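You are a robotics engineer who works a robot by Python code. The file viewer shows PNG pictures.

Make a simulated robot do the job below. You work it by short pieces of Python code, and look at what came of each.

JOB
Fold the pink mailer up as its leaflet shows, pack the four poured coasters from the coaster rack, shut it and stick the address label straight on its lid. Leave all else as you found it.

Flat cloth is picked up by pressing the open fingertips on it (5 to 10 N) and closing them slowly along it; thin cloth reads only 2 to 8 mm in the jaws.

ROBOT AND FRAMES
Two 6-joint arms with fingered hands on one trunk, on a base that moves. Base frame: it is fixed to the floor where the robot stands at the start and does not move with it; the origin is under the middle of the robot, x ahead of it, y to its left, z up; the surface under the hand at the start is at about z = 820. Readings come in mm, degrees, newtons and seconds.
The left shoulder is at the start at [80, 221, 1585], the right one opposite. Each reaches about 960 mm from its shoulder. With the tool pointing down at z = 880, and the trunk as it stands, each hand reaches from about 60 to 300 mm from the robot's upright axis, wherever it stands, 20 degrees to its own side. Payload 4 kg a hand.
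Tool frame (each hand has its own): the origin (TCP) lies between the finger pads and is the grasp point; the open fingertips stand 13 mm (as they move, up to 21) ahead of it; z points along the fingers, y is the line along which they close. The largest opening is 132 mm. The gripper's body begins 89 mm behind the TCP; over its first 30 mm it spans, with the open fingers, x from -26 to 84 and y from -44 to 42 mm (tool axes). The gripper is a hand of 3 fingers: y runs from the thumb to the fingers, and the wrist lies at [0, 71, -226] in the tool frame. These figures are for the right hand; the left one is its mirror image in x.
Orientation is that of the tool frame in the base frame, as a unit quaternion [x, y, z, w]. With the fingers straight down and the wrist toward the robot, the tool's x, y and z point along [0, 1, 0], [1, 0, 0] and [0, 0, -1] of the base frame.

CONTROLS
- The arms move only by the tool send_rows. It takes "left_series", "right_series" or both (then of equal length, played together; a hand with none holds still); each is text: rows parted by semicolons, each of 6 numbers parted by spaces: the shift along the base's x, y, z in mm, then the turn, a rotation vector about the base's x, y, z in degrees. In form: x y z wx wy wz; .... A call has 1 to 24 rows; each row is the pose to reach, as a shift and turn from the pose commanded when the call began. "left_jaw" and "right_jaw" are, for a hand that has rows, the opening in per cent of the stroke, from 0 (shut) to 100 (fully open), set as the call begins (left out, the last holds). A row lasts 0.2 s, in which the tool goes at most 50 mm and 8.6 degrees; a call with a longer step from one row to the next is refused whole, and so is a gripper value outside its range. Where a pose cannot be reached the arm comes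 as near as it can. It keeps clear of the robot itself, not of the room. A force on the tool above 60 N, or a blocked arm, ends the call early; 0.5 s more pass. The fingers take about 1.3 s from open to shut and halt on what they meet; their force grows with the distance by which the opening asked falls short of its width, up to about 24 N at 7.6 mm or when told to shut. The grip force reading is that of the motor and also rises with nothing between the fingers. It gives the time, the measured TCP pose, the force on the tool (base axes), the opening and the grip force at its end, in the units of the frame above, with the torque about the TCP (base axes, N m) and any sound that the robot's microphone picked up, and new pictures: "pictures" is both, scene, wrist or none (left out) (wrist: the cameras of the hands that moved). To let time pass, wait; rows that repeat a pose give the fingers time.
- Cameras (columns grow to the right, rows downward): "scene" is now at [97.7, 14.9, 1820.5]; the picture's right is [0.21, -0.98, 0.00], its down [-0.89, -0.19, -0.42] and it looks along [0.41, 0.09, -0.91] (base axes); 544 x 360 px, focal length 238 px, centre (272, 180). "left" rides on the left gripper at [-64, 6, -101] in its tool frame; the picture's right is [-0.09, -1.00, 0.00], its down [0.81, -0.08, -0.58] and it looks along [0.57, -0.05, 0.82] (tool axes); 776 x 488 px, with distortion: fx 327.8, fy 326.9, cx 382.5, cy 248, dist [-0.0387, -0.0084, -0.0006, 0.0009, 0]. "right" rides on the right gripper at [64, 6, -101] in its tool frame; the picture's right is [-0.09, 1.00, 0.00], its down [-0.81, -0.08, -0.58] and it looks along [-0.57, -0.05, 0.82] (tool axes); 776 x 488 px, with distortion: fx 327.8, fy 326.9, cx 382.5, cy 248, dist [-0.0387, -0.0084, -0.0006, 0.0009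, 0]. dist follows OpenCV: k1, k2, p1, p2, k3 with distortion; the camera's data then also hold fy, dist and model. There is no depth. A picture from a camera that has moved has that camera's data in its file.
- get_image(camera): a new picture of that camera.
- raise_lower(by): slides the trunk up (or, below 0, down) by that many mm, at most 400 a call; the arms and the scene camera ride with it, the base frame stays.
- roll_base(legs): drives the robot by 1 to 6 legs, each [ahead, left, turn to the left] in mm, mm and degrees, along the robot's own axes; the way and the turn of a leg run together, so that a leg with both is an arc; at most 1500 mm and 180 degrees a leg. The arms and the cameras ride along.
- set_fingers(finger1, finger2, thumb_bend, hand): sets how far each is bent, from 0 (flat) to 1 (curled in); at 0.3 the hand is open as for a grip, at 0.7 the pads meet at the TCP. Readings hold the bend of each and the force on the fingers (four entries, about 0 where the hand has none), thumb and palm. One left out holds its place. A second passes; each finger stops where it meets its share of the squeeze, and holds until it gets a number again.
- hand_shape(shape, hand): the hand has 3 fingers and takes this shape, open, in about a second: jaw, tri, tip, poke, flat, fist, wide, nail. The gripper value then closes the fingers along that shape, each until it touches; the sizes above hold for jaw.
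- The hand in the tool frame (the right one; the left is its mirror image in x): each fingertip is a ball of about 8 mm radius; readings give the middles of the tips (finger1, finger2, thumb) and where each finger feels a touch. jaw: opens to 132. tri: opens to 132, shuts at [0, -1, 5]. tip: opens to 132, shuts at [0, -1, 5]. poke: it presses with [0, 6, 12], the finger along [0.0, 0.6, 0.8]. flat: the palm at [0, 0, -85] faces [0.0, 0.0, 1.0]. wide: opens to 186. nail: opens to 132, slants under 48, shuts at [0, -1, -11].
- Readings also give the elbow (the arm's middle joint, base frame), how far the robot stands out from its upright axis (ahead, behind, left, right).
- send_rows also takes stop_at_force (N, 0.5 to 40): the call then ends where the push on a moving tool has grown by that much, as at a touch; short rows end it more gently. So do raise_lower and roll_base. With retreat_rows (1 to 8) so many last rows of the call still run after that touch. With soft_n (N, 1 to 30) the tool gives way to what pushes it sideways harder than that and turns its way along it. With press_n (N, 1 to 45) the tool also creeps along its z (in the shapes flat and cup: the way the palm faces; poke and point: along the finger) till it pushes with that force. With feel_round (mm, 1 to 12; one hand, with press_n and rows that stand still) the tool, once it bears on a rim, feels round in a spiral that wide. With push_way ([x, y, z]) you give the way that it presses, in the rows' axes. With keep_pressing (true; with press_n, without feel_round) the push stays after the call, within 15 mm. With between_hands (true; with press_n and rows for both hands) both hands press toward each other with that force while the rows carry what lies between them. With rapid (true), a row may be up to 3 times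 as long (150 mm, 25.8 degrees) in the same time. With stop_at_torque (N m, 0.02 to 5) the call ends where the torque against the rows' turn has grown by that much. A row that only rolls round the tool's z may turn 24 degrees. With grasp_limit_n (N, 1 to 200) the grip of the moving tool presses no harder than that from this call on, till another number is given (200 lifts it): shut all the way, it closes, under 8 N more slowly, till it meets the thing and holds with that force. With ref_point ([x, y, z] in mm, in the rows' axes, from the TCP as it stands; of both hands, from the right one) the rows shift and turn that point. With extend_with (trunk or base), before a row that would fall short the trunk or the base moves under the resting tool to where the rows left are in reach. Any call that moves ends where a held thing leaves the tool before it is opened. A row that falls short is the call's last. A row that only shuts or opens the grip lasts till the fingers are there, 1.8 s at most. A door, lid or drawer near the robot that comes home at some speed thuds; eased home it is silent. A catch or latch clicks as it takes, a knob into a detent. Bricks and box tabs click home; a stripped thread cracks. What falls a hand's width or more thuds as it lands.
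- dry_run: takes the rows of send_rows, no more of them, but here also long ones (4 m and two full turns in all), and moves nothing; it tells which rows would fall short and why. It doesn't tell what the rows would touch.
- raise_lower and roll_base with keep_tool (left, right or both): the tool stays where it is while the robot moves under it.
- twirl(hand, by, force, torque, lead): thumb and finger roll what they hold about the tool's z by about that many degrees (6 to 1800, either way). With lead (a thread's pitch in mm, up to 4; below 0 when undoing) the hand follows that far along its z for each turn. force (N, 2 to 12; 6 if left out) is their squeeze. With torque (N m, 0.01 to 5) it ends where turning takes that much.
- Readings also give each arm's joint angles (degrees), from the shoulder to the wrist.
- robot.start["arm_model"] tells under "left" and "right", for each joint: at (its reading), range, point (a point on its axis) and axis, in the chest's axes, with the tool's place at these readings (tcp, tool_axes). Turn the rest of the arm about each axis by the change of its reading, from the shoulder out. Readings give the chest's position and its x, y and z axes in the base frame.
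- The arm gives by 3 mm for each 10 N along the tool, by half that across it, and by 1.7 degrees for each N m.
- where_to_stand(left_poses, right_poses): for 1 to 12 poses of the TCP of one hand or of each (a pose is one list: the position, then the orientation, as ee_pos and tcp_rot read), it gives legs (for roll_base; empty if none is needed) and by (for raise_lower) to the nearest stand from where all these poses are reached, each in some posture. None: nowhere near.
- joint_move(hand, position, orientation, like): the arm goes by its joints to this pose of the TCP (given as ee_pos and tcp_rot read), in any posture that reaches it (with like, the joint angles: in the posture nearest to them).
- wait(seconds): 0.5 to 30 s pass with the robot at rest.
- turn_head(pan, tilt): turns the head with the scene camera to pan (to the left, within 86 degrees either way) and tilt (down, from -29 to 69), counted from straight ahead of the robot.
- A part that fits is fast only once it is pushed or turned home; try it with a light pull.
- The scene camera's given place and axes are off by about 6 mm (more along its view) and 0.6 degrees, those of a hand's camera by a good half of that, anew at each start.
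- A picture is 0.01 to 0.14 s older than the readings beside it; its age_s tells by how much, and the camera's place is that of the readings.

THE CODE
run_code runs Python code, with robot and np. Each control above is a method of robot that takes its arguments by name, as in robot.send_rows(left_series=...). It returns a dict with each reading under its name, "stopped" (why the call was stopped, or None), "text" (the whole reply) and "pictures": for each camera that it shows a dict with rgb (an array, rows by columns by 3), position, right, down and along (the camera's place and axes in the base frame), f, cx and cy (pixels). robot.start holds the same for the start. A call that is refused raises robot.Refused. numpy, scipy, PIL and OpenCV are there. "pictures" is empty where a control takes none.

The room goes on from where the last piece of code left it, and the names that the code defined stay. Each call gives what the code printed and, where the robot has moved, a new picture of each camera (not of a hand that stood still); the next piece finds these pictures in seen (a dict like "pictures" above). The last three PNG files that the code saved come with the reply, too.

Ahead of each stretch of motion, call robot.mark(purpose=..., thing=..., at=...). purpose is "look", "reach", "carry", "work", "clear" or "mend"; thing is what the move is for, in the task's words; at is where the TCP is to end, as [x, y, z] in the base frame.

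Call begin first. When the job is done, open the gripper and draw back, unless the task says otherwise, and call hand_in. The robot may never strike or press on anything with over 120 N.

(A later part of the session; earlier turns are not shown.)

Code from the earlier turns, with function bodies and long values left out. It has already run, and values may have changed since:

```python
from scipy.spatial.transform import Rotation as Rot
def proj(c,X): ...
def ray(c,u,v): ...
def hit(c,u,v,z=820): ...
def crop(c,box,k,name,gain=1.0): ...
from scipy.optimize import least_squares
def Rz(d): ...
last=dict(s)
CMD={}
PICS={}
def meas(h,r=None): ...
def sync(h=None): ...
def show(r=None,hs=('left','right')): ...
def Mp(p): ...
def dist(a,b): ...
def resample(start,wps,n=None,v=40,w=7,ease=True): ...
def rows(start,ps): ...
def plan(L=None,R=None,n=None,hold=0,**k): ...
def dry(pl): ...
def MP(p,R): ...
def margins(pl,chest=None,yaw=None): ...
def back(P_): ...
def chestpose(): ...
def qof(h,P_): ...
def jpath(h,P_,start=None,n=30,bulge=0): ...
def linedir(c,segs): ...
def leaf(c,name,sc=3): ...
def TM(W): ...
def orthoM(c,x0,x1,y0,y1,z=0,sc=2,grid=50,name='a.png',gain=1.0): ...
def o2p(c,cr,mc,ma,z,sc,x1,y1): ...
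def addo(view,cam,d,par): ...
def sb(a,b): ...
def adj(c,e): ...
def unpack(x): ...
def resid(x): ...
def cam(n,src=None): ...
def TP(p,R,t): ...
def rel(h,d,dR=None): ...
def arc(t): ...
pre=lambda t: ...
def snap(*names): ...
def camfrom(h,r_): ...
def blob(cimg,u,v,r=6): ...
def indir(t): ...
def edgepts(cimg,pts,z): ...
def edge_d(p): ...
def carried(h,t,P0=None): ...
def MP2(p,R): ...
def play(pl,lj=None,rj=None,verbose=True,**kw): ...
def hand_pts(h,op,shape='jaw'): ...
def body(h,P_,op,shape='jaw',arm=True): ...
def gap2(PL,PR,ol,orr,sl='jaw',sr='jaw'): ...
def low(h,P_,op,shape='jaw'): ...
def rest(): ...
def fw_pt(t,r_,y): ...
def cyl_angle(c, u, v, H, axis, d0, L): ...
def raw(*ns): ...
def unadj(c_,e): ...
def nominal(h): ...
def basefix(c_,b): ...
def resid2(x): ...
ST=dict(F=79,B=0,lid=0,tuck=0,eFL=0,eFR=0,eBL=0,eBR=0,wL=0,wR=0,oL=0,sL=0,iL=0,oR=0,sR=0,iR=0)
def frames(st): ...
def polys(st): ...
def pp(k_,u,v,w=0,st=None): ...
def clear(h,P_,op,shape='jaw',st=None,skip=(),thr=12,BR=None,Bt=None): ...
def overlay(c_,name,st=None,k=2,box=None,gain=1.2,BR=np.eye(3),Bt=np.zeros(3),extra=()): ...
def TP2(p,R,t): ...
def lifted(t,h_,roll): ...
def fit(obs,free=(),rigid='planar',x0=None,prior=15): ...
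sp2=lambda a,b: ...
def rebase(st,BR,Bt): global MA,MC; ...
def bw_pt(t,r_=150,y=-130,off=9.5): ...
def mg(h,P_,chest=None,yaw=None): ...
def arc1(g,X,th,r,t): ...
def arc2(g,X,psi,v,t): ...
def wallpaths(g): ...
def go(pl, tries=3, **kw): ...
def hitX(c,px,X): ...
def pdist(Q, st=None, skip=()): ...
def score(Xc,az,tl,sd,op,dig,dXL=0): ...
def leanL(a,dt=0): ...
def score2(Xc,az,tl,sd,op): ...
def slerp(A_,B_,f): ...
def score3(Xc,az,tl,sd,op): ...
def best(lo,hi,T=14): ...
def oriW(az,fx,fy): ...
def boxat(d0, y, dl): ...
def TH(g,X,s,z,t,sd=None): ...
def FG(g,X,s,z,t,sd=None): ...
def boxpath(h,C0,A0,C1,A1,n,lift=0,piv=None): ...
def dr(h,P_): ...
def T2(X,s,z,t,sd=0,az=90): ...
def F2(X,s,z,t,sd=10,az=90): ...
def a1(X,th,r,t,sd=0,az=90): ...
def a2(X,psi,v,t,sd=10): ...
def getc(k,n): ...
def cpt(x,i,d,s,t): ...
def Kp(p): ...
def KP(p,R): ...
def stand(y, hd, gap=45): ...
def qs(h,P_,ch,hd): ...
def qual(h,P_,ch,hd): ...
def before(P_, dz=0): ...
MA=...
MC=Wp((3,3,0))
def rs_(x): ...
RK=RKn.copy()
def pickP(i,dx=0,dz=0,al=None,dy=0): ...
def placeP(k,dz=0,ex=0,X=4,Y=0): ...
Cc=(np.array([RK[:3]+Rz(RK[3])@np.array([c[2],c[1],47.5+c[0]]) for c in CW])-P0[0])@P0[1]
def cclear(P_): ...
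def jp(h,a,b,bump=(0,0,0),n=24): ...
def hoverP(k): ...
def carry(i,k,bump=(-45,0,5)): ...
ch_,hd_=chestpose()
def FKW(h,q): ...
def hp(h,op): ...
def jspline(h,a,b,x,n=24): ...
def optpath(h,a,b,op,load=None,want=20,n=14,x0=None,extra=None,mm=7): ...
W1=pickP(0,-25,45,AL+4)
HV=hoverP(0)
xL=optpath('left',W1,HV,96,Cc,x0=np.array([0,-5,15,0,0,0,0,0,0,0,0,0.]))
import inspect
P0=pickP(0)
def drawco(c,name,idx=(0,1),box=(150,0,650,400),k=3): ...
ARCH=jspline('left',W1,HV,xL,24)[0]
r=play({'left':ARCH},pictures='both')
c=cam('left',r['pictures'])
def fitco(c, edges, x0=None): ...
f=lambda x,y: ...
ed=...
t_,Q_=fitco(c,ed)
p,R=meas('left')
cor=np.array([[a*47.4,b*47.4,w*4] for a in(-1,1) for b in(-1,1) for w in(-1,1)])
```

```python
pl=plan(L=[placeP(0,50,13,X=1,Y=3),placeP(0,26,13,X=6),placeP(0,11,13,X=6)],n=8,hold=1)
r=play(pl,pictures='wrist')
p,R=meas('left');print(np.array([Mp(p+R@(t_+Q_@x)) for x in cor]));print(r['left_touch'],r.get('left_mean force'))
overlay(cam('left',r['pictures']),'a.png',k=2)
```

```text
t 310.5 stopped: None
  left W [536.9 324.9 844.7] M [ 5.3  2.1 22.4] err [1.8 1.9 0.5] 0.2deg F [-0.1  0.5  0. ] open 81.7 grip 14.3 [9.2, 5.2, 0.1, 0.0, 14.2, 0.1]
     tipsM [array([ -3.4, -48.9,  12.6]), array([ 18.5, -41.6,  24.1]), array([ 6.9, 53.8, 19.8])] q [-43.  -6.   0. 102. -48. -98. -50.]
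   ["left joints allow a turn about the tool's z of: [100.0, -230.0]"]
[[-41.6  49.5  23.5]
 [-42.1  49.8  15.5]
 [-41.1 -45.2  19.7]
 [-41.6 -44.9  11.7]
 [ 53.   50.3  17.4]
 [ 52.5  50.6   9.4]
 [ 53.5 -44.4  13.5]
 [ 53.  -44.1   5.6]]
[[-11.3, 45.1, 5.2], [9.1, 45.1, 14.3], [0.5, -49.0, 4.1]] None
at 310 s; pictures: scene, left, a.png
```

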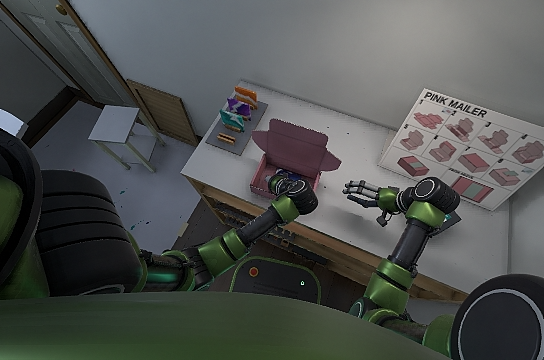

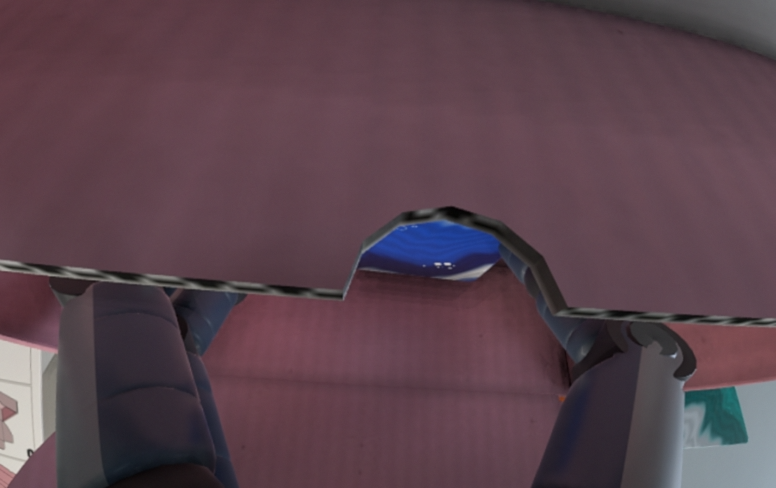

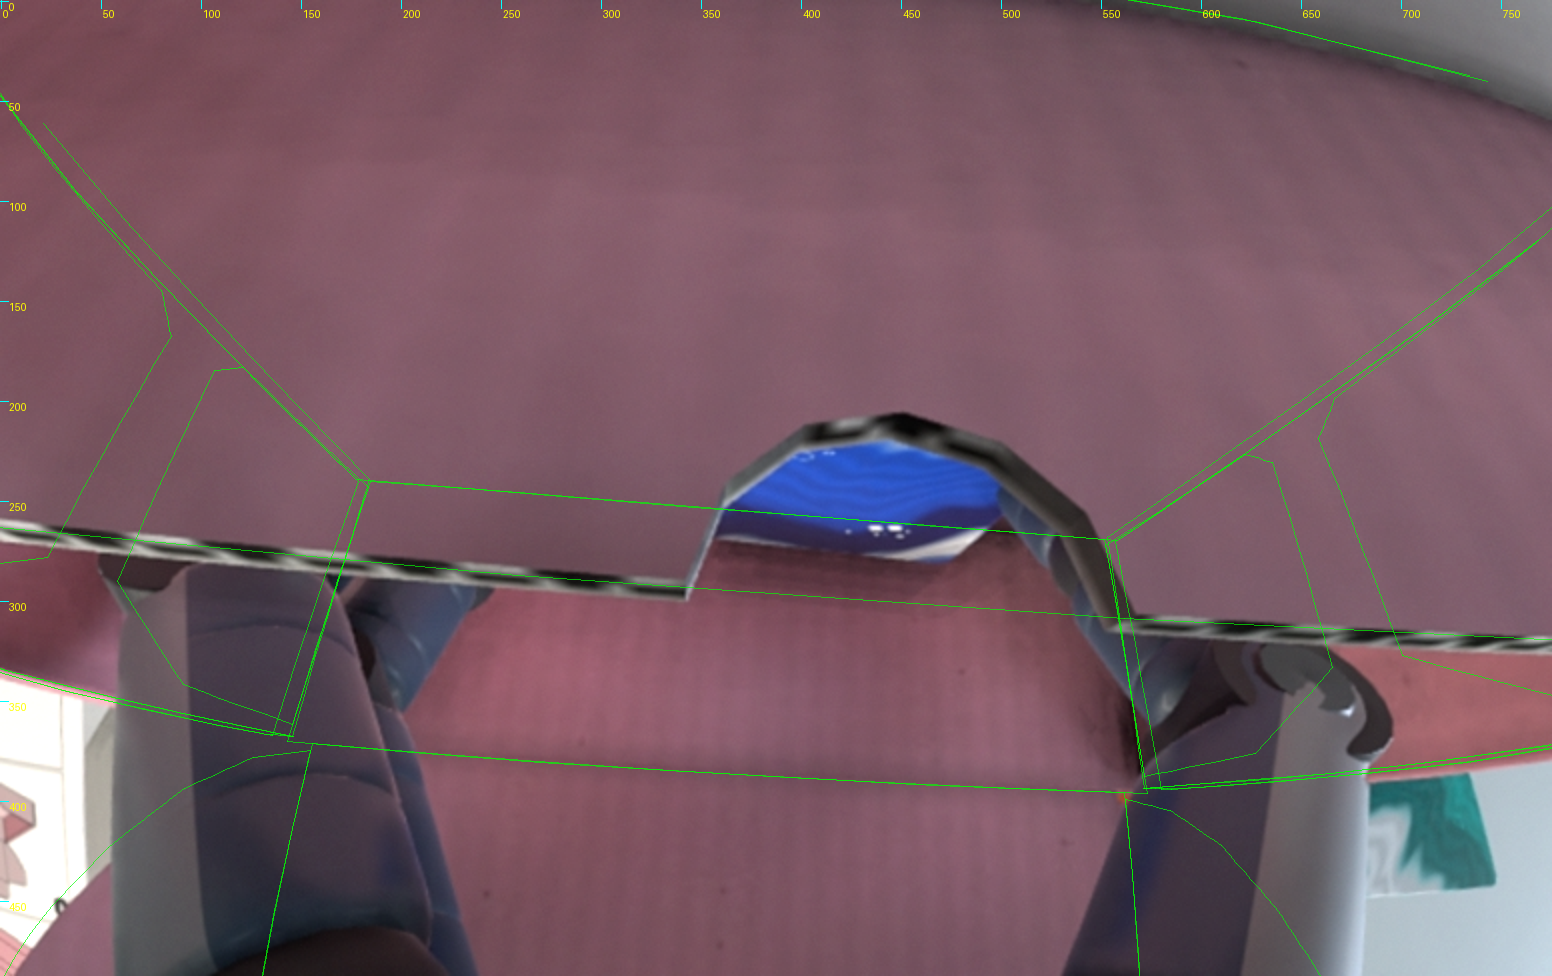

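```python
robot.mark(purpose='clear',thing='blue coaster',at=HV[0].tolist())
r=play({'left':[CMD['left']]*3},lj=60)
pl=plan(L=[placeP(0,30,13,X=5),placeP(0,56,13,X=0,Y=3),HV],n=6)
r=play(pl,pictures='both')
overlay(cam('left',r['pictures']),'a.png',k=2)
AL=12
for k in (1,2,3):
    for dz in (30,12,0): print(k,dz,mg('left',placeP(k,dz,dz/4,X=6)),clear('left',placeP(k,dz,dz/4,X=6),112,'wide',thr=16))
    print(mg('left',pickP(k,2.5)),low('left',pickP(k,2.5),112,'wide') if 0 else '',clear('left',pickP(k,2.5),115,'wide',thr=30))
```

```text
t 312.0 stopped: None
  left W [536.8 324.9 844.9] M [ 5.2  2.1 22.6] err [1.7 1.9 0.7] 0.2deg F [ 0.3 -0.8 -0.5] open 111.1 grip 0.0 [0.0, 0.0, 0.0, 0.0, 0.0, 0.0]
     tipsM [array([ -2.7, -61.9,  12.7]), array([ 18.6, -61. ,  24.6]), array([ 7.7, 66.6, 19.6])] q [-43.  -6.   0. 102. -48. -98. -50.]
   ["left joints allow a turn about the tool's z of: [100.0, -230.0]"]
t 313.7 stopped: None
  left W [524.8 335.7 920.7] M [-8.2 11.2 98.4] err [ 2.5  2.9 -0.5] 0.4deg F [ 0.5 -0.2  0.4] open 111.1 grip 0.0 [0.0, 0.0, 0.0, 0.1, 0.0, 0.0]
     tipsM [array([-15.9, -52.8,  88.2]), array([  5.2, -52. , 100.4]), array([-5.7, 75.7, 95.6])] q [ -43.   -8.    0.  116.  -51. -106.  -60.]
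   ["left joints allow a turn about the tool's z of: [110.0, -20.0]"]
1 30 8 {}
1 12 8 {'floor': (13, 'f_dist')}
1 0 8 {'floor': (2, 'f_dist')}
38  {}
2 30 8 {}
2 12 7 {}
2 0 7 {'floor': (10, 'f_dist')}
43  {}
3 30 7 {}
3 12 6 {}
3 0 6 {}
None  {}
at 314 s; pictures: scene, left, a.png
```

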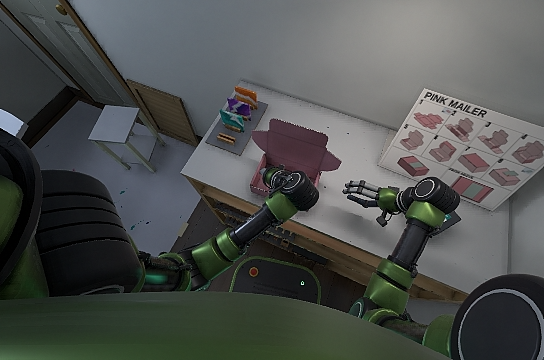

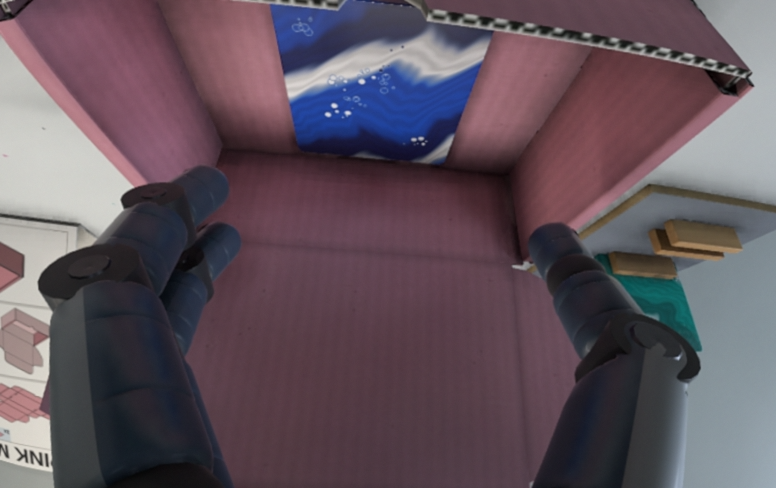

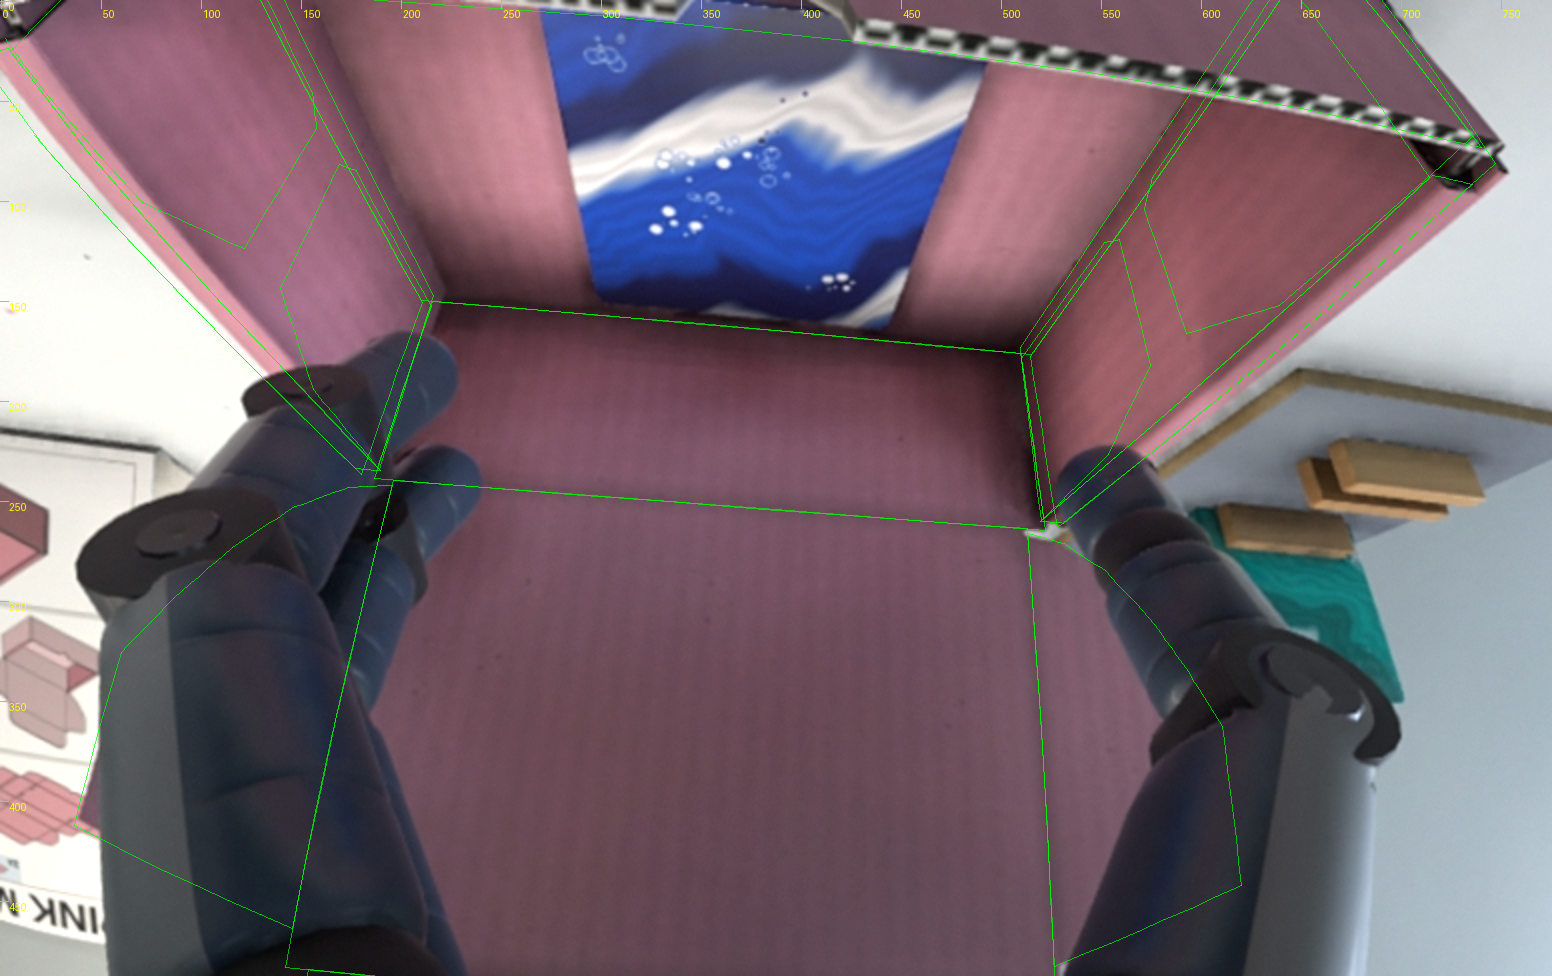

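```python
c=cam('left',r['pictures'])
print([Mp(hit(c,px,MC[2]+10.5)) if 0 else None for px in []])
for px in [(272,10),(298,148),(370,157),(447,160),(492,35)]:
    d=ray(c,*px) if len(inspect.signature(ray).parameters)==3 else ray(c,px)
    print(Mp(c['position']+d*(MC[2]+10.5-c['position'][2])/d[2]))
for al in (12,14,16,18):
    print(al,[mg('left',pickP(3,2.5,dz,al)) for dz in (0,4,8,27)],qof('left',pickP(3,2.5,8,al)) if mg('left',pickP(3,2.5,8,al)) else None)
r_=robot.dry_run(left_series=rows(CMD['left'],[ARCH[17],ARCH[11],ARCH[5],W1,pickP(1),pickP(2),pickP(3,2.5)]));print(r_['text'])
```

```text
[]
[-35.8 -41.9  10.5]
[ 47.3 -43.   10.5]
[49.8  2.9 10.5]
[45.9 52.3 10.5]
[-35.3  50.9  10.5]
12 [None, 17, 22, 35] [ 18.6  35.3   0.   24.7  92.  -68.1 -21. ]
14 [20, 24, 27, 37] [ 18.5  33.4   0.   29.7  89.2 -67.5 -15.7]
16 [26, 28, 31, 40] [ 18.4  32.3   0.   33.3  86.6 -67.1 -11.1]
18 [29, 32, 34, 42] [ 18.3  31.5   0.   36.2  84.1 -67.   -6.9]
every row is in reach
left fingertips at the last pose, as now bent (base frame): [[886.0, 623.0, 889.0], [881.0, 623.0, 866.0], [859.0, 496.0, 878.0]]
at 314 s; pictures: scene
```

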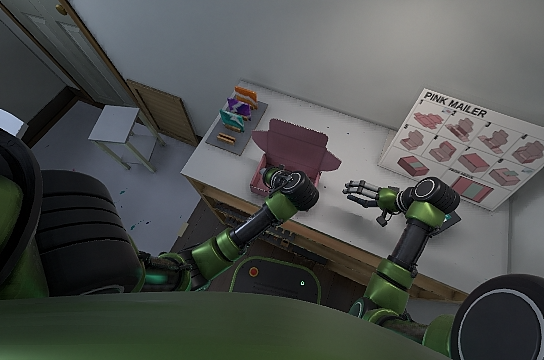

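```python
def rackd(W,r_,left):
    Q=(W-RK[:3])@Rz(RK[3]);o=[]
    for i in left:
        e=np.maximum(0,np.abs(Q-[i*RK[4],0,47.4])-[4,47.4,47.4]);o.append((np.linalg.norm(e,axis=1)-r_).min())
    e=np.maximum(0,np.abs(Q-[100,0,8])-[120,34,12]);o.append((np.linalg.norm(e,axis=1)-r_).min())
    return np.array(o)
def chk(ps,op,left,load=False):
    X,r_,tg=hp('left',op);o=[]
    for p,R in ps:
        W=p+X@R.T;rr=r_
        if load: W=np.r_[W,p+Cc@R.T];rr=np.r_[r_,np.zeros(len(Cc))]
        D=np.min(list(pdist((W-MC)@Rz(MA)).values()),axis=0)-rr
        o.append((int(D.min()),int(rackd(W,rr,left).min()),int(qual('left',(p,R),ch_,hd_))))
    return o
ch_,hd_=chestpose();FR=frames(ST)
ARC={}
for i in (1,2,3):
    Wi=pickP(i,-34,40,AL+8)
    ARC[i]=(Wi,optpath('left',Wi,HV,112,load=Cc,x0=xL if i==1 else ARC[i-1][1],extra=lambda W,r_:max(0,20-rackd(W,r_,range(i+1,4)).min())*.8))
    ps=jspline('left',Wi,HV,ARC[i][1],24)[0]
    print(i,ARC[i][1],chk(ps,112,range(i,4)),chk(ps,95,range(i+1,4),True))
    print(np.array([Kp(p[0]) for p in ps[:12:2]]).round(), max(dist(a,b)[1] for a,b in zip([Wi]+ps[:-1],ps)))
```

```text
1 [ 17.1  -9.2  24.4   0.5 -13.7  -2.6   4.    1.   -4.    3.6  -1.8   0.5] [(49, 28, 19), (40, 39, 18), (33, 48, 16), (27, 57, 14), (26, 67, 12), (33, 75, 10), (43, 84, 9), (55, 92, 8), (41, 100, 8), (24, 111, 8), (16, 123, 8), (19, 138, 7), (20, 151, 7), (25, 156, 6), (29, 160, 6), (32, 163, 6), (35, 166, 7), (35, 169, 7), (31, 172, 7), (25, 175, 8), (21, 180, 8), (19, 187, 8), (20, 195, 9), (29, 206, 9)] [(52, 21, 19), (46, 23, 18), (40, 24, 16), (29, 27, 14), (22, 32, 12), (30, 41, 10), (35, 52, 9), (34, 63, 8), (28, 74, 8), (25, 84, 8), (20, 95, 8), (23, 105, 7), (25, 113, 7), (18, 120, 6), (19, 126, 6), (20, 133, 6), (20, 139, 7), (20, 146, 7), (21, 154,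 7), (21, 163, 8), (21, 173, 8), (19, 186, 8), (18, 200, 9), (18, 213, 9)]
[[  15.   -9.   93.]
 [  -8.  -29.   99.]
 [ -32.  -50.  103.]
 [ -53.  -73.  106.]
 [ -71.  -96.  110.]
 [ -86. -119.  117.]] 7.955139554558272
2 [ 24.4  -9.7  26.1   1.9 -16.8  -3.5   1.7   2.7  -5.9   3.2  -2.8   2.5] [(71, 31, 19), (60, 43, 19), (52, 56, 19), (46, 64, 19), (40, 63, 19), (36, 62, 16), (34, 65, 14), (39, 72, 12), (48, 82, 10), (55, 93, 8), (35, 104, 7), (19, 115, 7), (14, 125, 6), (18, 134, 6), (22, 141, 6), (28, 147, 7), (32, 151, 7), (36, 154, 7), (38, 157, 8), (41, 161, 8), (30, 167, 8), (20, 176, 9), (18, 189, 9), (29, 206, 9)] [(73, 22, 19), (61, 24, 19), (53, 23, 19), (49, 22, 19), (45, 21, 19), (30, 21, 16), (20, 23, 14), (25, 31, 12), (30, 43, 10), (28, 56, 8), (23, 68, 7), (21, 80, 7), (19, 91, 6), (23, 101, 6), (27, 110, 6), (17, 117, 7), (19, 123, 7), (20, 130, 7), (20, 136, 8), (20, 145, 8), (18, 157, 8), (19, 173, 9), (18, 193, 9), (18, 213, 9)]
[[ 78.  -6.  94.]
 [ 48. -17.  99.]
 [ 17. -31. 102.]
 [-13. -47. 105.]
 [-41. -65. 110.]
 [-64. -86. 118.]] 7.783859302941164
3 [ 26.6 -14.   32.9   1.  -18.9  -2.9   1.3   2.   -4.9   2.5  -3.1   3.9] [(94, 36, 19), (86, 54, 19), (74, 65, 19), (59, 63, 19), (49, 62, 19), (42, 61, 18), (37, 61, 15), (34, 64, 13), (41, 72, 11), (51, 84, 9), (37, 97, 8), (19, 110, 7), (13, 121, 7), (17, 131, 6), (22, 139, 6), (28, 145, 7), (33, 150, 7), (36, 153, 7), (39, 156, 8), (42, 160, 8), (31, 166, 8), (20, 175, 9), (18, 189, 9), (29, 206, 9)] [(94, 22, 19), (86, 24, 19), (75, 22, 19), (60, 21, 19), (50, 20, 19), (46, 20, 18), (26, 22, 15), (15, 25, 13), (22, 34, 11), (24, 48, 9), (18, 63, 8), (21, 77, 7), (17, 89, 7), (22, 100, 6), (26, 110, 6), (18, 117, 7), (19, 123, 7), (20, 129, 7), (21, 135, 8), (21, 144, 8), (19, 155, 8), (18, 171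, 9), (18, 192, 9), (18, 213, 9)]
[[138.  -6.  94.]
 [ 95. -17. 100.]
 [ 51. -30. 103.]
 [ 10. -45. 106.]
 [-26. -63. 113.]
 [-56. -83. 122.]] 7.712449225552018
at 314 s; pictures: none, as the robot has not moved
```

```python
def toslot(i,dx=2.5,dz=0,al=None,dy=-0.5):
    Wi,x=ARC[i];ps=([Wi]+jspline('left',Wi,HV,x,24)[0])[::-1][1:]
    Pi=pickP(i,dx,dz,al,dy)
    tail=resample(Wi,[pickP(i,-19,22+dz,(al or AL)+3),pickP(i,-7,7+dz,al,dy),Pi],n=6,ease=False)
    tail=resample(Wi,[pickP(i,-19,22+dz,(al or AL)+3)],n=2,ease=False)+resample(pickP(i,-19,22+dz,(al or AL)+3),[pickP(i,-7,7+dz,al,dy)],n=2,ease=False)+[pickP(i,dx-4,2+dz,al,dy),Pi,Pi]
    robot.mark(purpose='reach',thing=['blue','teal','purple','orange'][i]+' coaster',at=Pi[0].tolist())
    r=play({'left':ps+tail},lj=60,pictures='wrist')
    p,R=meas('left');print([Kp(p+R@np.array(t))-[i*RK[4],0,0] for t in last['left_fingertips']])
    drawco(cam('left',r['pictures']),'a.png',idx=(i,),box=(100,0,680,400),k=2)
    return r
r=toslot(1)
```

```text
t 320.6 stopped: None
  left W [739.  585.2 877.9] M [169.8 287.7  55.6] err [ 1.6  2.9 -1.4] 0.3deg F [0.4 0.2 0.1] open 111.1 grip 0.0 [0.0, 0.0, 0.0, 0.1, 0.0, 0.0]
     tipsM [array([179.9, 351.3,  66.1]), array([174.8, 350.7,  42.2]), array([170.5, 223.1,  54.1])] q [ 28.   9.   0.  65.  84. -77.  -7.]
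   ["left joints allow a turn about the tool's z of: [170.0, -100.0]"]
[array([ 5.9, 66.6, 57.5]), array([ 0.8, 65.8, 33.7]), array([  2.2, -61.9,  45.6])]
at 321 s; pictures: scene, left, a.png
```

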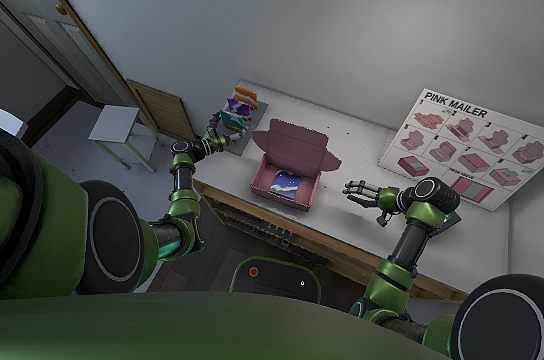

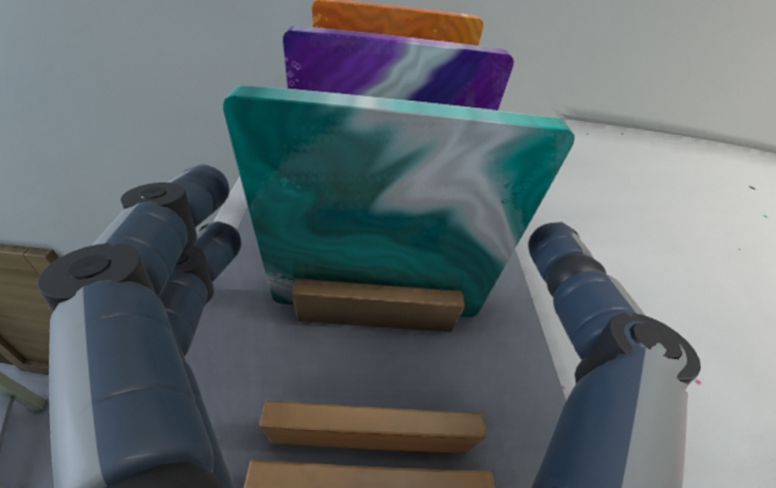

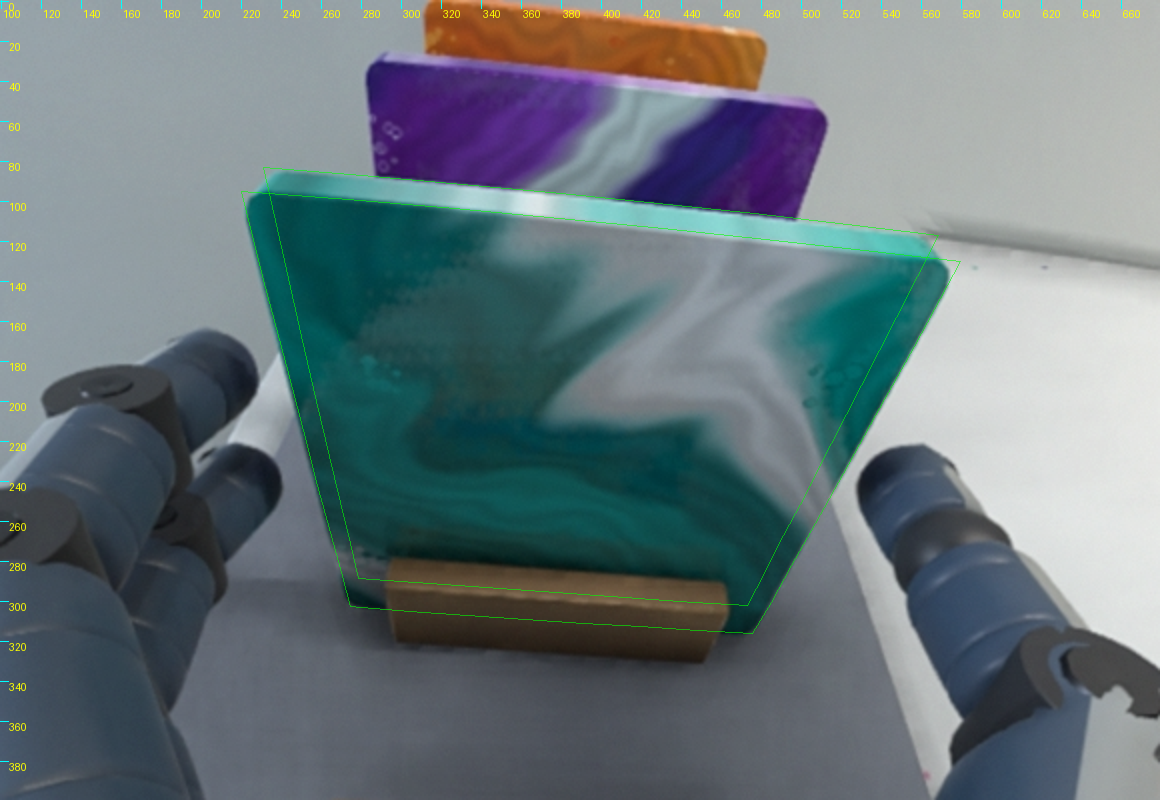

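```python
def grip(al=None):
    r=play({'left':[CMD['left']]},lj=0,grasp_limit_n=14)
    a=np.radians(al or AL);n=np.array([-np.sin(a),0,np.cos(a)])
    print(r['left_touch'],r['left_fingertips'],'depth touch',np.array(r['left_touch'])@n,'tips',np.array(r['left_fingertips'])@n)
    return r
r=grip()
```

```text
t 322.0 stopped: None
  left W [738.8 584.8 878.1] M [169.7 287.2  55.8] err [ 1.4  2.5 -1.2] 0.2deg F [ 0.4 -0.2 -0.9] open 90.6 grip 13.6 [5.8, 5.3, 0.0, 0.0, 11.2, 0.1]
     tipsM [array([179.6, 341.3,  66.7]), array([174.2, 340.9,  42.9]), array([171.1, 233.5,  55.4])] q [ 28.   9.   0.  65.  84. -77.  -7.]
   ["left joints allow a turn about the tool's z of: [170.0, -100.0]"]
[[-11.2, 47.8, 5.5], [12.5, 48.3, 4.6], [-0.4, -47.1, 3.3]] [[-12.3, 54.4, 5.1], [12.1, 53.8, 4.7], [-0.3, -53.6, 3.8]] depth touch [7.7 1.9 3.3] tips [7.5 2.1 3.8]
at 322 s; pictures: scene, left
```

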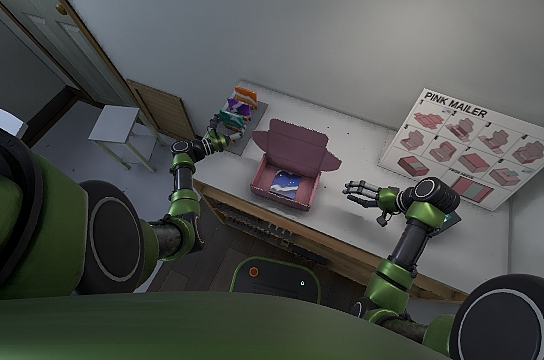

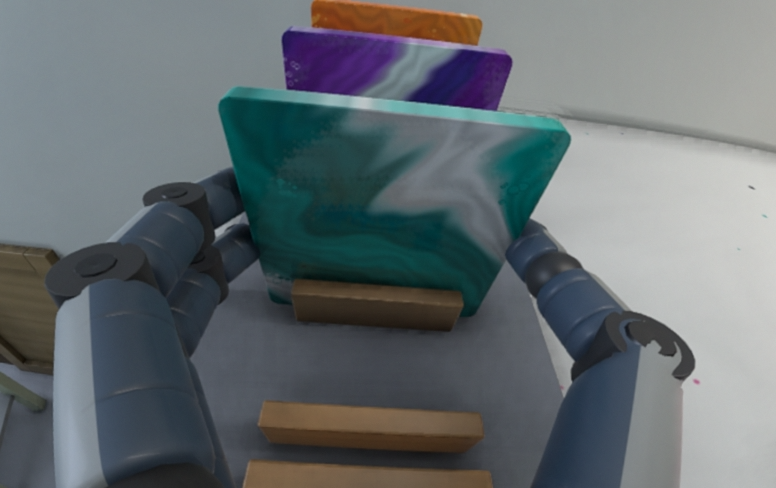

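```python
NM=['blue','teal','purple','orange']
def carryit(i,dx=2.5,dz=0,al=None,dy=-0.5):
    Wi,x=ARC[i]
    head=[pickP(i,dx,4+dz,al,dy),pickP(i,dx,14+dz,al,dy),pickP(i,dx-1,26+dz,al,dy),pickP(i,-6,34+dz/2,(al or AL)+2),pickP(i,-18,38+dz/2,AL+5),Wi]
    robot.mark(purpose='carry',thing=NM[i]+' coaster',at=placeP(i)[0].tolist())
    r=play({'left':head+jspline('left',Wi,HV,x,24)[0]},pictures='wrist')
    print(r['left_touch'],r['left_fingertips'])
    c=cam('left',r['pictures']);crop(c,(200,60,610,330),3,'a.png',1.5)
    return r
r=carryit(1)
```

```text
t 329.9 stopped: None
  left W [524.3 333.7 920.1] M [-8.4  9.1 97.8] err [ 2.   0.9 -1.1] 0.3deg F [ 1.  -0.8 -1.1] open 89.1 grip 14.4 [7.5, 6.9, 0.1, 0.0, 14.3, 0.0]
     tipsM [array([-15.3, -44.7,  87.6]), array([  4.5, -44.7,  99.7]), array([-6.8, 62.7, 94.4])] q [ -44.   -8.    0.  116.  -51. -106.  -59.]
   ["left joints allow a turn about the tool's z of: [110.0, -20.0]"]
[[-11.4, 48.0, 4.2], [12.2, 49.4, 4.3], [-0.4, -46.7, 3.6]] [[-11.1, 53.8, 5.4], [12.1, 53.8, 4.7], [-0.3, -53.6, 3.8]]
at 330 s; pictures: scene, left, a.png
```

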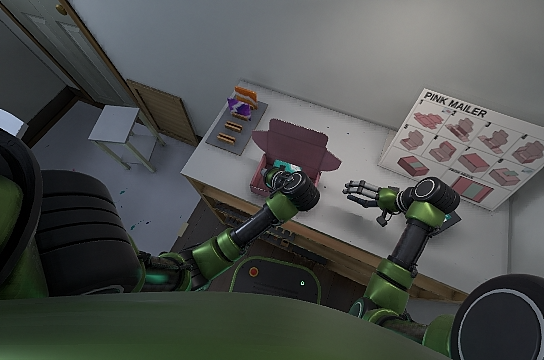

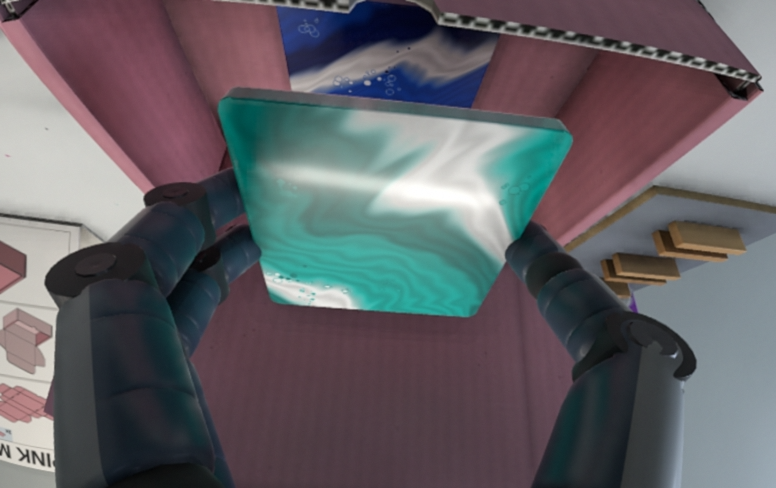

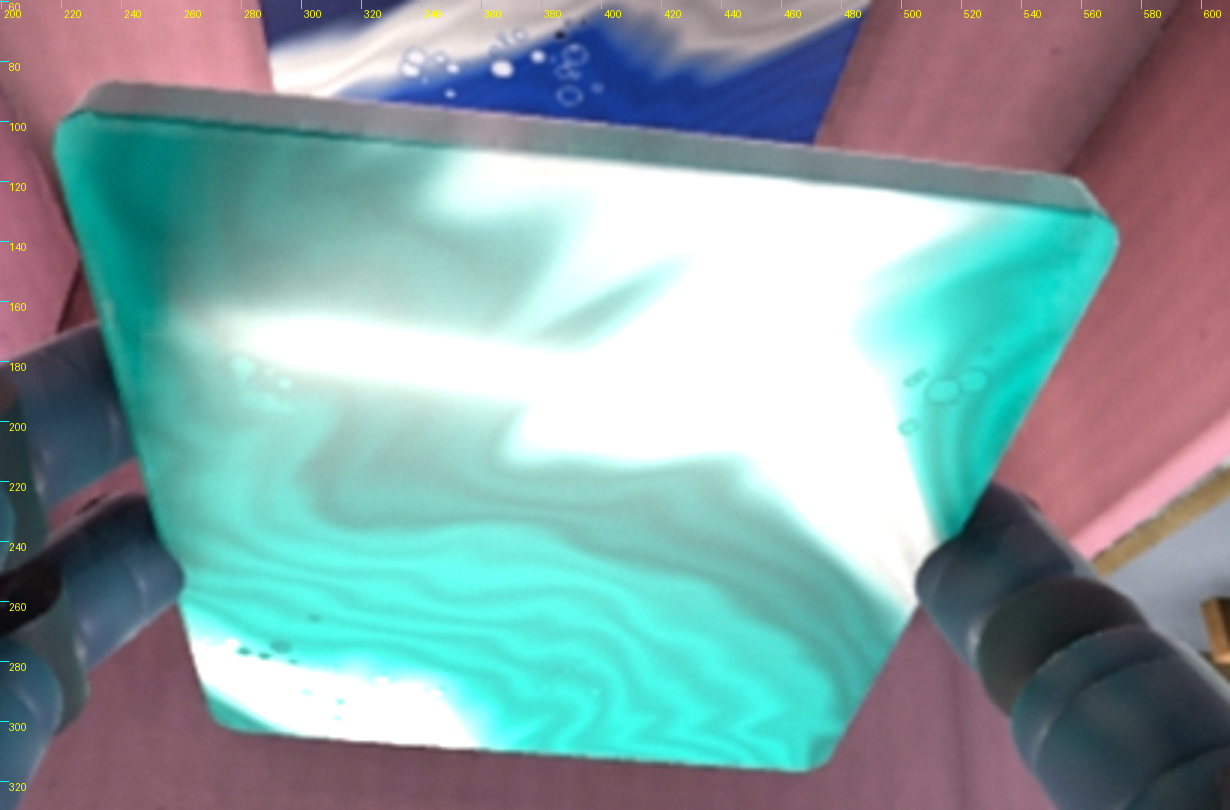

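```python
def setdown(k,X=3,Y=2.5,ex=0,dz=0.5):
    pl=plan(L=[placeP(k,(88-8*k)*.6,ex+9,X=X-5,Y=Y+2),placeP(k,(88-8*k)*.33,ex+3,X=X-1,Y=Y),placeP(k,10,ex,X=X,Y=Y)],n=8)
    print([cclear(p) for p in pl['left']],[mg('left',p) for p in pl['left']])
    r=play(pl,verbose=False)
    if r['stopped']: show(r);return r
    r=play(plan(L=[placeP(k,dz,ex,X=X,Y=Y)],n=3,ease=False),stop_at_force=4)
    return r
r=setdown(1)
```

```text
[(18, 'F'), (17, 'F'), (18, 'F'), (19, 'F'), (20, 'B'), (18, 'B'), (17, 'B'), (15, 'floor')] [9, 8, 8, 7, 7, 6, 6, 7]
t 333.0 stopped: None
  left W [534.5 328.  843.7] M [ 2.5  4.9 21.4] err [0.8 2.3 1.5] 0.1deg F [-0.7  0.  -0.5] open 89.1 grip 14.4 [7.5, 6.9, 0.0, 0.0, 14.3, 0.0]
     tipsM [array([ -7.2, -48.9,  13.7]), array([ 15.4, -48.9,  19.2]), array([ 3. , 58.5, 17.7])] q [ -38.    1.    0.   98.  -42. -107.  -66.]
   ["left joints allow a turn about the tool's z of: [100.0, -10.0]"]
at 333 s; pictures: scene, left
```

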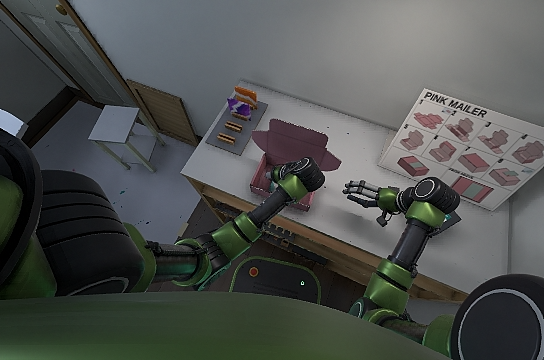

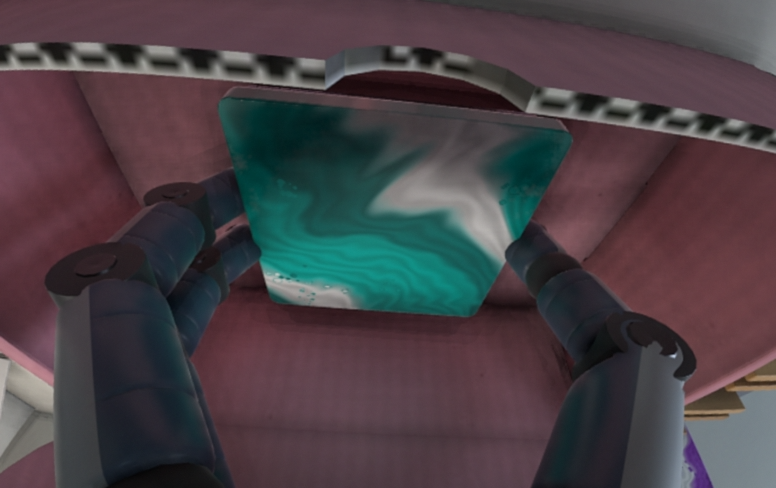

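```python
def letgo(k,X=3,Y=2.5):
    robot.mark(purpose='clear',thing=NM[k]+' coaster',at=HV[0].tolist())
    r=play({'left':[CMD['left']]*3},lj=60,verbose=False)
    pl=plan(L=[placeP(k,(88-8*k)*.3,3,X=X-1,Y=Y),placeP(k,(88-8*k)*.6,9,X=X-5,Y=Y+2),HV],n=6)
    r=play(pl,pictures='wrist');PICS['after%d'%k]=cam('left',r['pictures'])
    crop(PICS['after%d'%k],(150,0,650,260),2,'b.png',1.3)
    return r
r=letgo(1)
if not r['stopped']: r=toslot(2,dz=1.5)
```

```text
t 336.3 stopped: None
  left W [524.2 337.2 920.9] M [-9.  12.6 98.6] err [ 1.9  4.4 -0.3] 0.1deg F [-0.4 -0.9  0.5] open 111.0 grip 0.1 [0.0, 0.1, 0.0, 0.0, 0.0, 0.1]
     tipsM [array([-16. , -50.3,  88.8]), array([  3.2, -50.8, 100.5]), array([-7.1, 77.9, 94.9])] q [ -43.   -8.    0.  117.  -51. -105.  -59.]
   ["left joints allow a turn about the tool's z of: [110.0, -20.0]"]
t 344.6 stopped: None
  left W [803.5 571.8 880.9] M [235.6 283.2  58.6] err [1.9 1.3 0.1] 0.1deg F [-0.1  0.2  0.4] open 110.9 grip 0.1 [0.0, 0.1, 0.0, 0.0, 0.0, 0.0]
     tipsM [array([245.8, 346.7,  69. ]), array([240.3, 346.5,  46.4]), array([236.8, 217.8,  58. ])] q [ 22.  19.   0.  52.  86. -72. -10.]
   ["left joints allow a turn about the tool's z of: [220.0, -100.0]"]
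[array([ 6.6, 65. , 60.5]), array([ 1.1, 64.5, 37.8]), array([  3.4, -64.2,  49.4])]
at 345 s; pictures: scene, left, b.png, a.png
```

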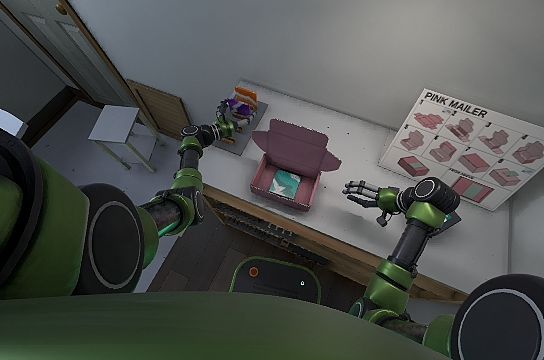

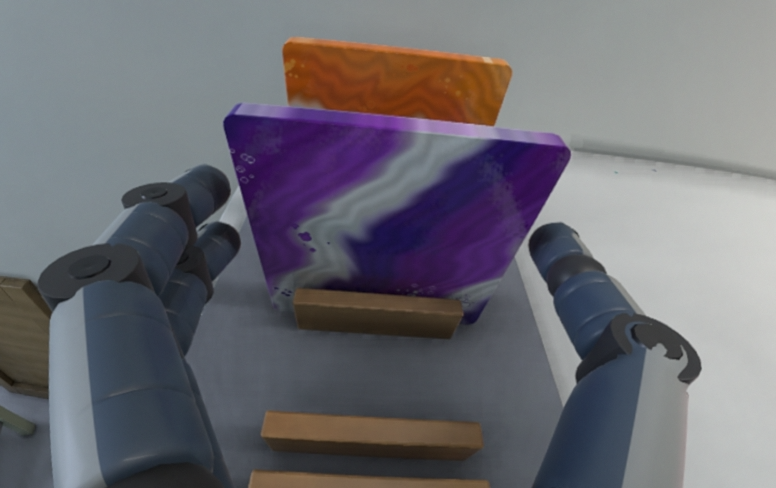

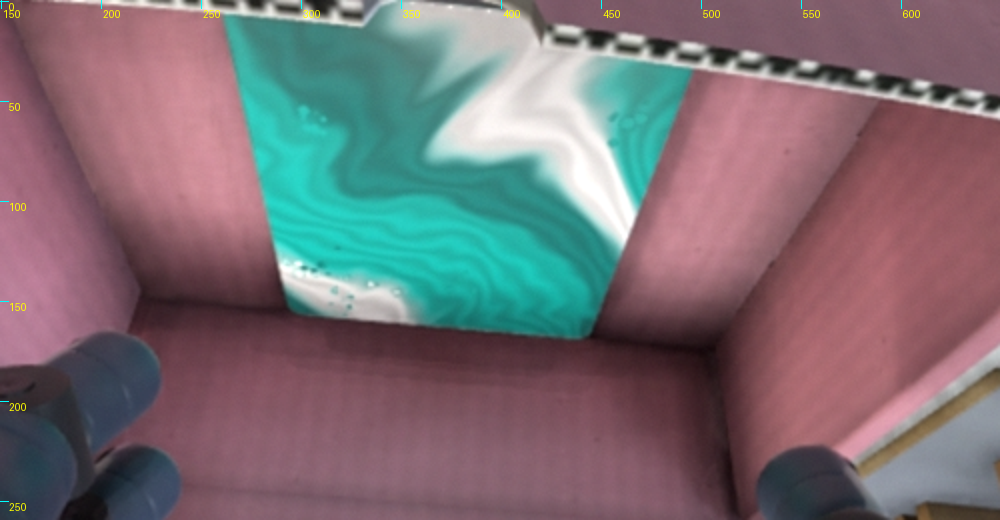

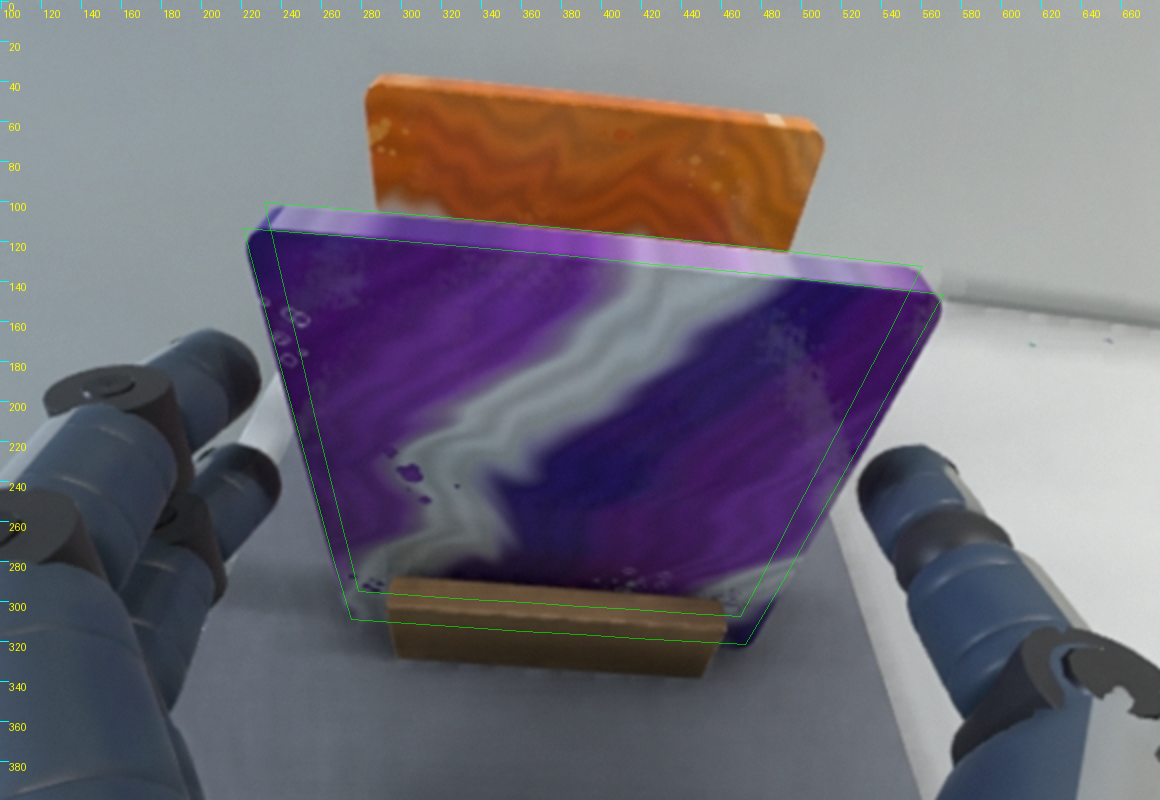

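```python
r=grip()
```

```text
t 346.0 stopped: None
  left W [803.4 571.7 880.9] M [235.5 283.1  58.6] err [1.8 1.2 0.1] 0.1deg F [-0.3 -0.  -0.6] open 89.8 grip 14.2 [6.4, 6.0, 0.0, 0.0, 12.9, 0.0]
     tipsM [array([245. , 334.9,  69.8]), array([240.1, 336.8,  45.8]), array([237.4, 230.2,  58. ])] q [ 22.  19.   0.  52.  86. -72.  -9.]
   ["left joints allow a turn about the tool's z of: [220.0, -100.0]"]
[[-11.7, 49.4, 2.3], [12.0, 49.3, 5.3], [0.1, -46.3, 3.3]] [[-12.4, 52.2, 4.7], [12.1, 53.8, 4.9], [-0.3, -52.8, 4.3]] depth touch [4.7 2.7 3.2] tips [7.2 2.3 4.3]
at 346 s; pictures: scene, left
```

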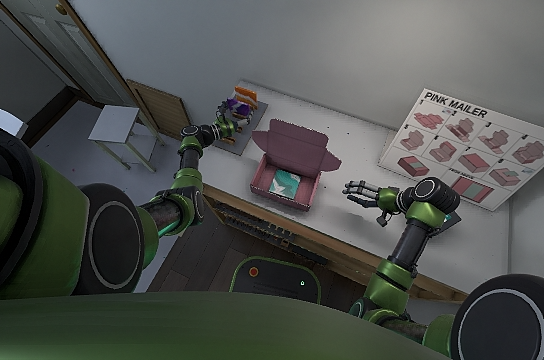

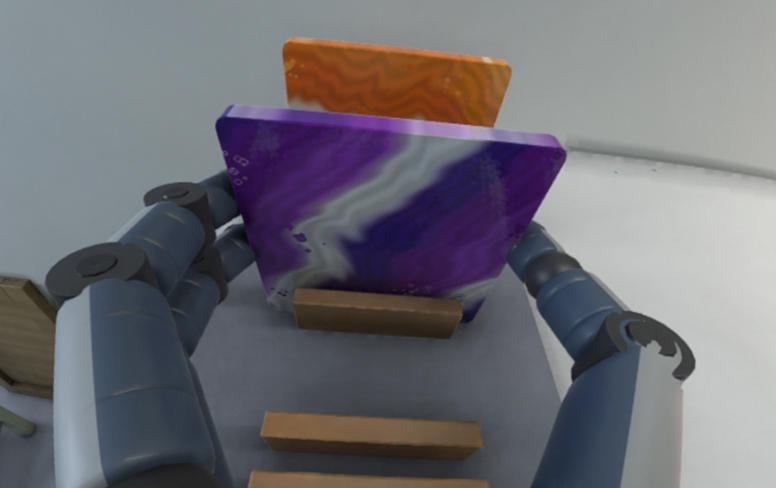

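```python
Pn=pickP(2,0.3,1.5,None,-0.5)
robot.mark(purpose='mend',thing='purple coaster',at=Pn[0].tolist())
r=play({'left':[CMD['left'],CMD['left'],Pn,Pn]},lj=56)
r=grip()
p,R=meas('left');print([Kp(p+R@np.array(t))-[2*RK[4],0,0] for t in last['left_fingertips']])
```

```text
t 348.1 stopped: None
  left W [800.9 572.3 882.2] M [232.9 283.4  59.9] err [1.4 1.4 1.4] 0.1deg F [-0.3 -1.3 -0.3] open 103.1 grip 0.1 [0.0, 0.0, 0.0, 0.1, 0.0, 0.0]
     tipsM [array([243.1, 343. ,  70.7]), array([237.4, 342.8,  47.1]), array([233.3, 222.1,  59.3])] q [ 23.  18.   0.  53.  86. -72.  -9.]
   ["left joints allow a turn about the tool's z of: [220.0, -100.0]"]
t 349.3 stopped: None
  left W [800.8 572.2 882.2] M [232.8 283.3  59.9] err [1.3 1.3 1.4] 0.1deg F [-0.2 -0.5  0.3] open 90.0 grip 13.9 [7.1, 6.7, 0.0, 0.1, 14.1, 0.0]
     tipsM [array([242.5, 336.1,  71.1]), array([237.8, 335.9,  46.5]), array([233.9, 228.6,  59.2])] q [ 23.  18.   0.  53.  86. -72.  -9.]
   ["left joints allow a turn about the tool's z of: [220.0, -100.0]"]
[[-11.3, 47.8, 4.4], [11.4, 48.1, 4.6], [-0.2, -47.2, 4.2]] [[-12.5, 53.2, 4.8], [12.6, 52.8, 5.4], [-0.1, -54.5, 3.6]] depth touch [6.7 2.1 4.1] tips [7.3 2.7 3.5]
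[array([ 3.8, 54.2, 62.6]), array([-0.9, 53.8, 37.9]), array([  0. , -53.5,  50.7])]
at 349 s; pictures: scene
```

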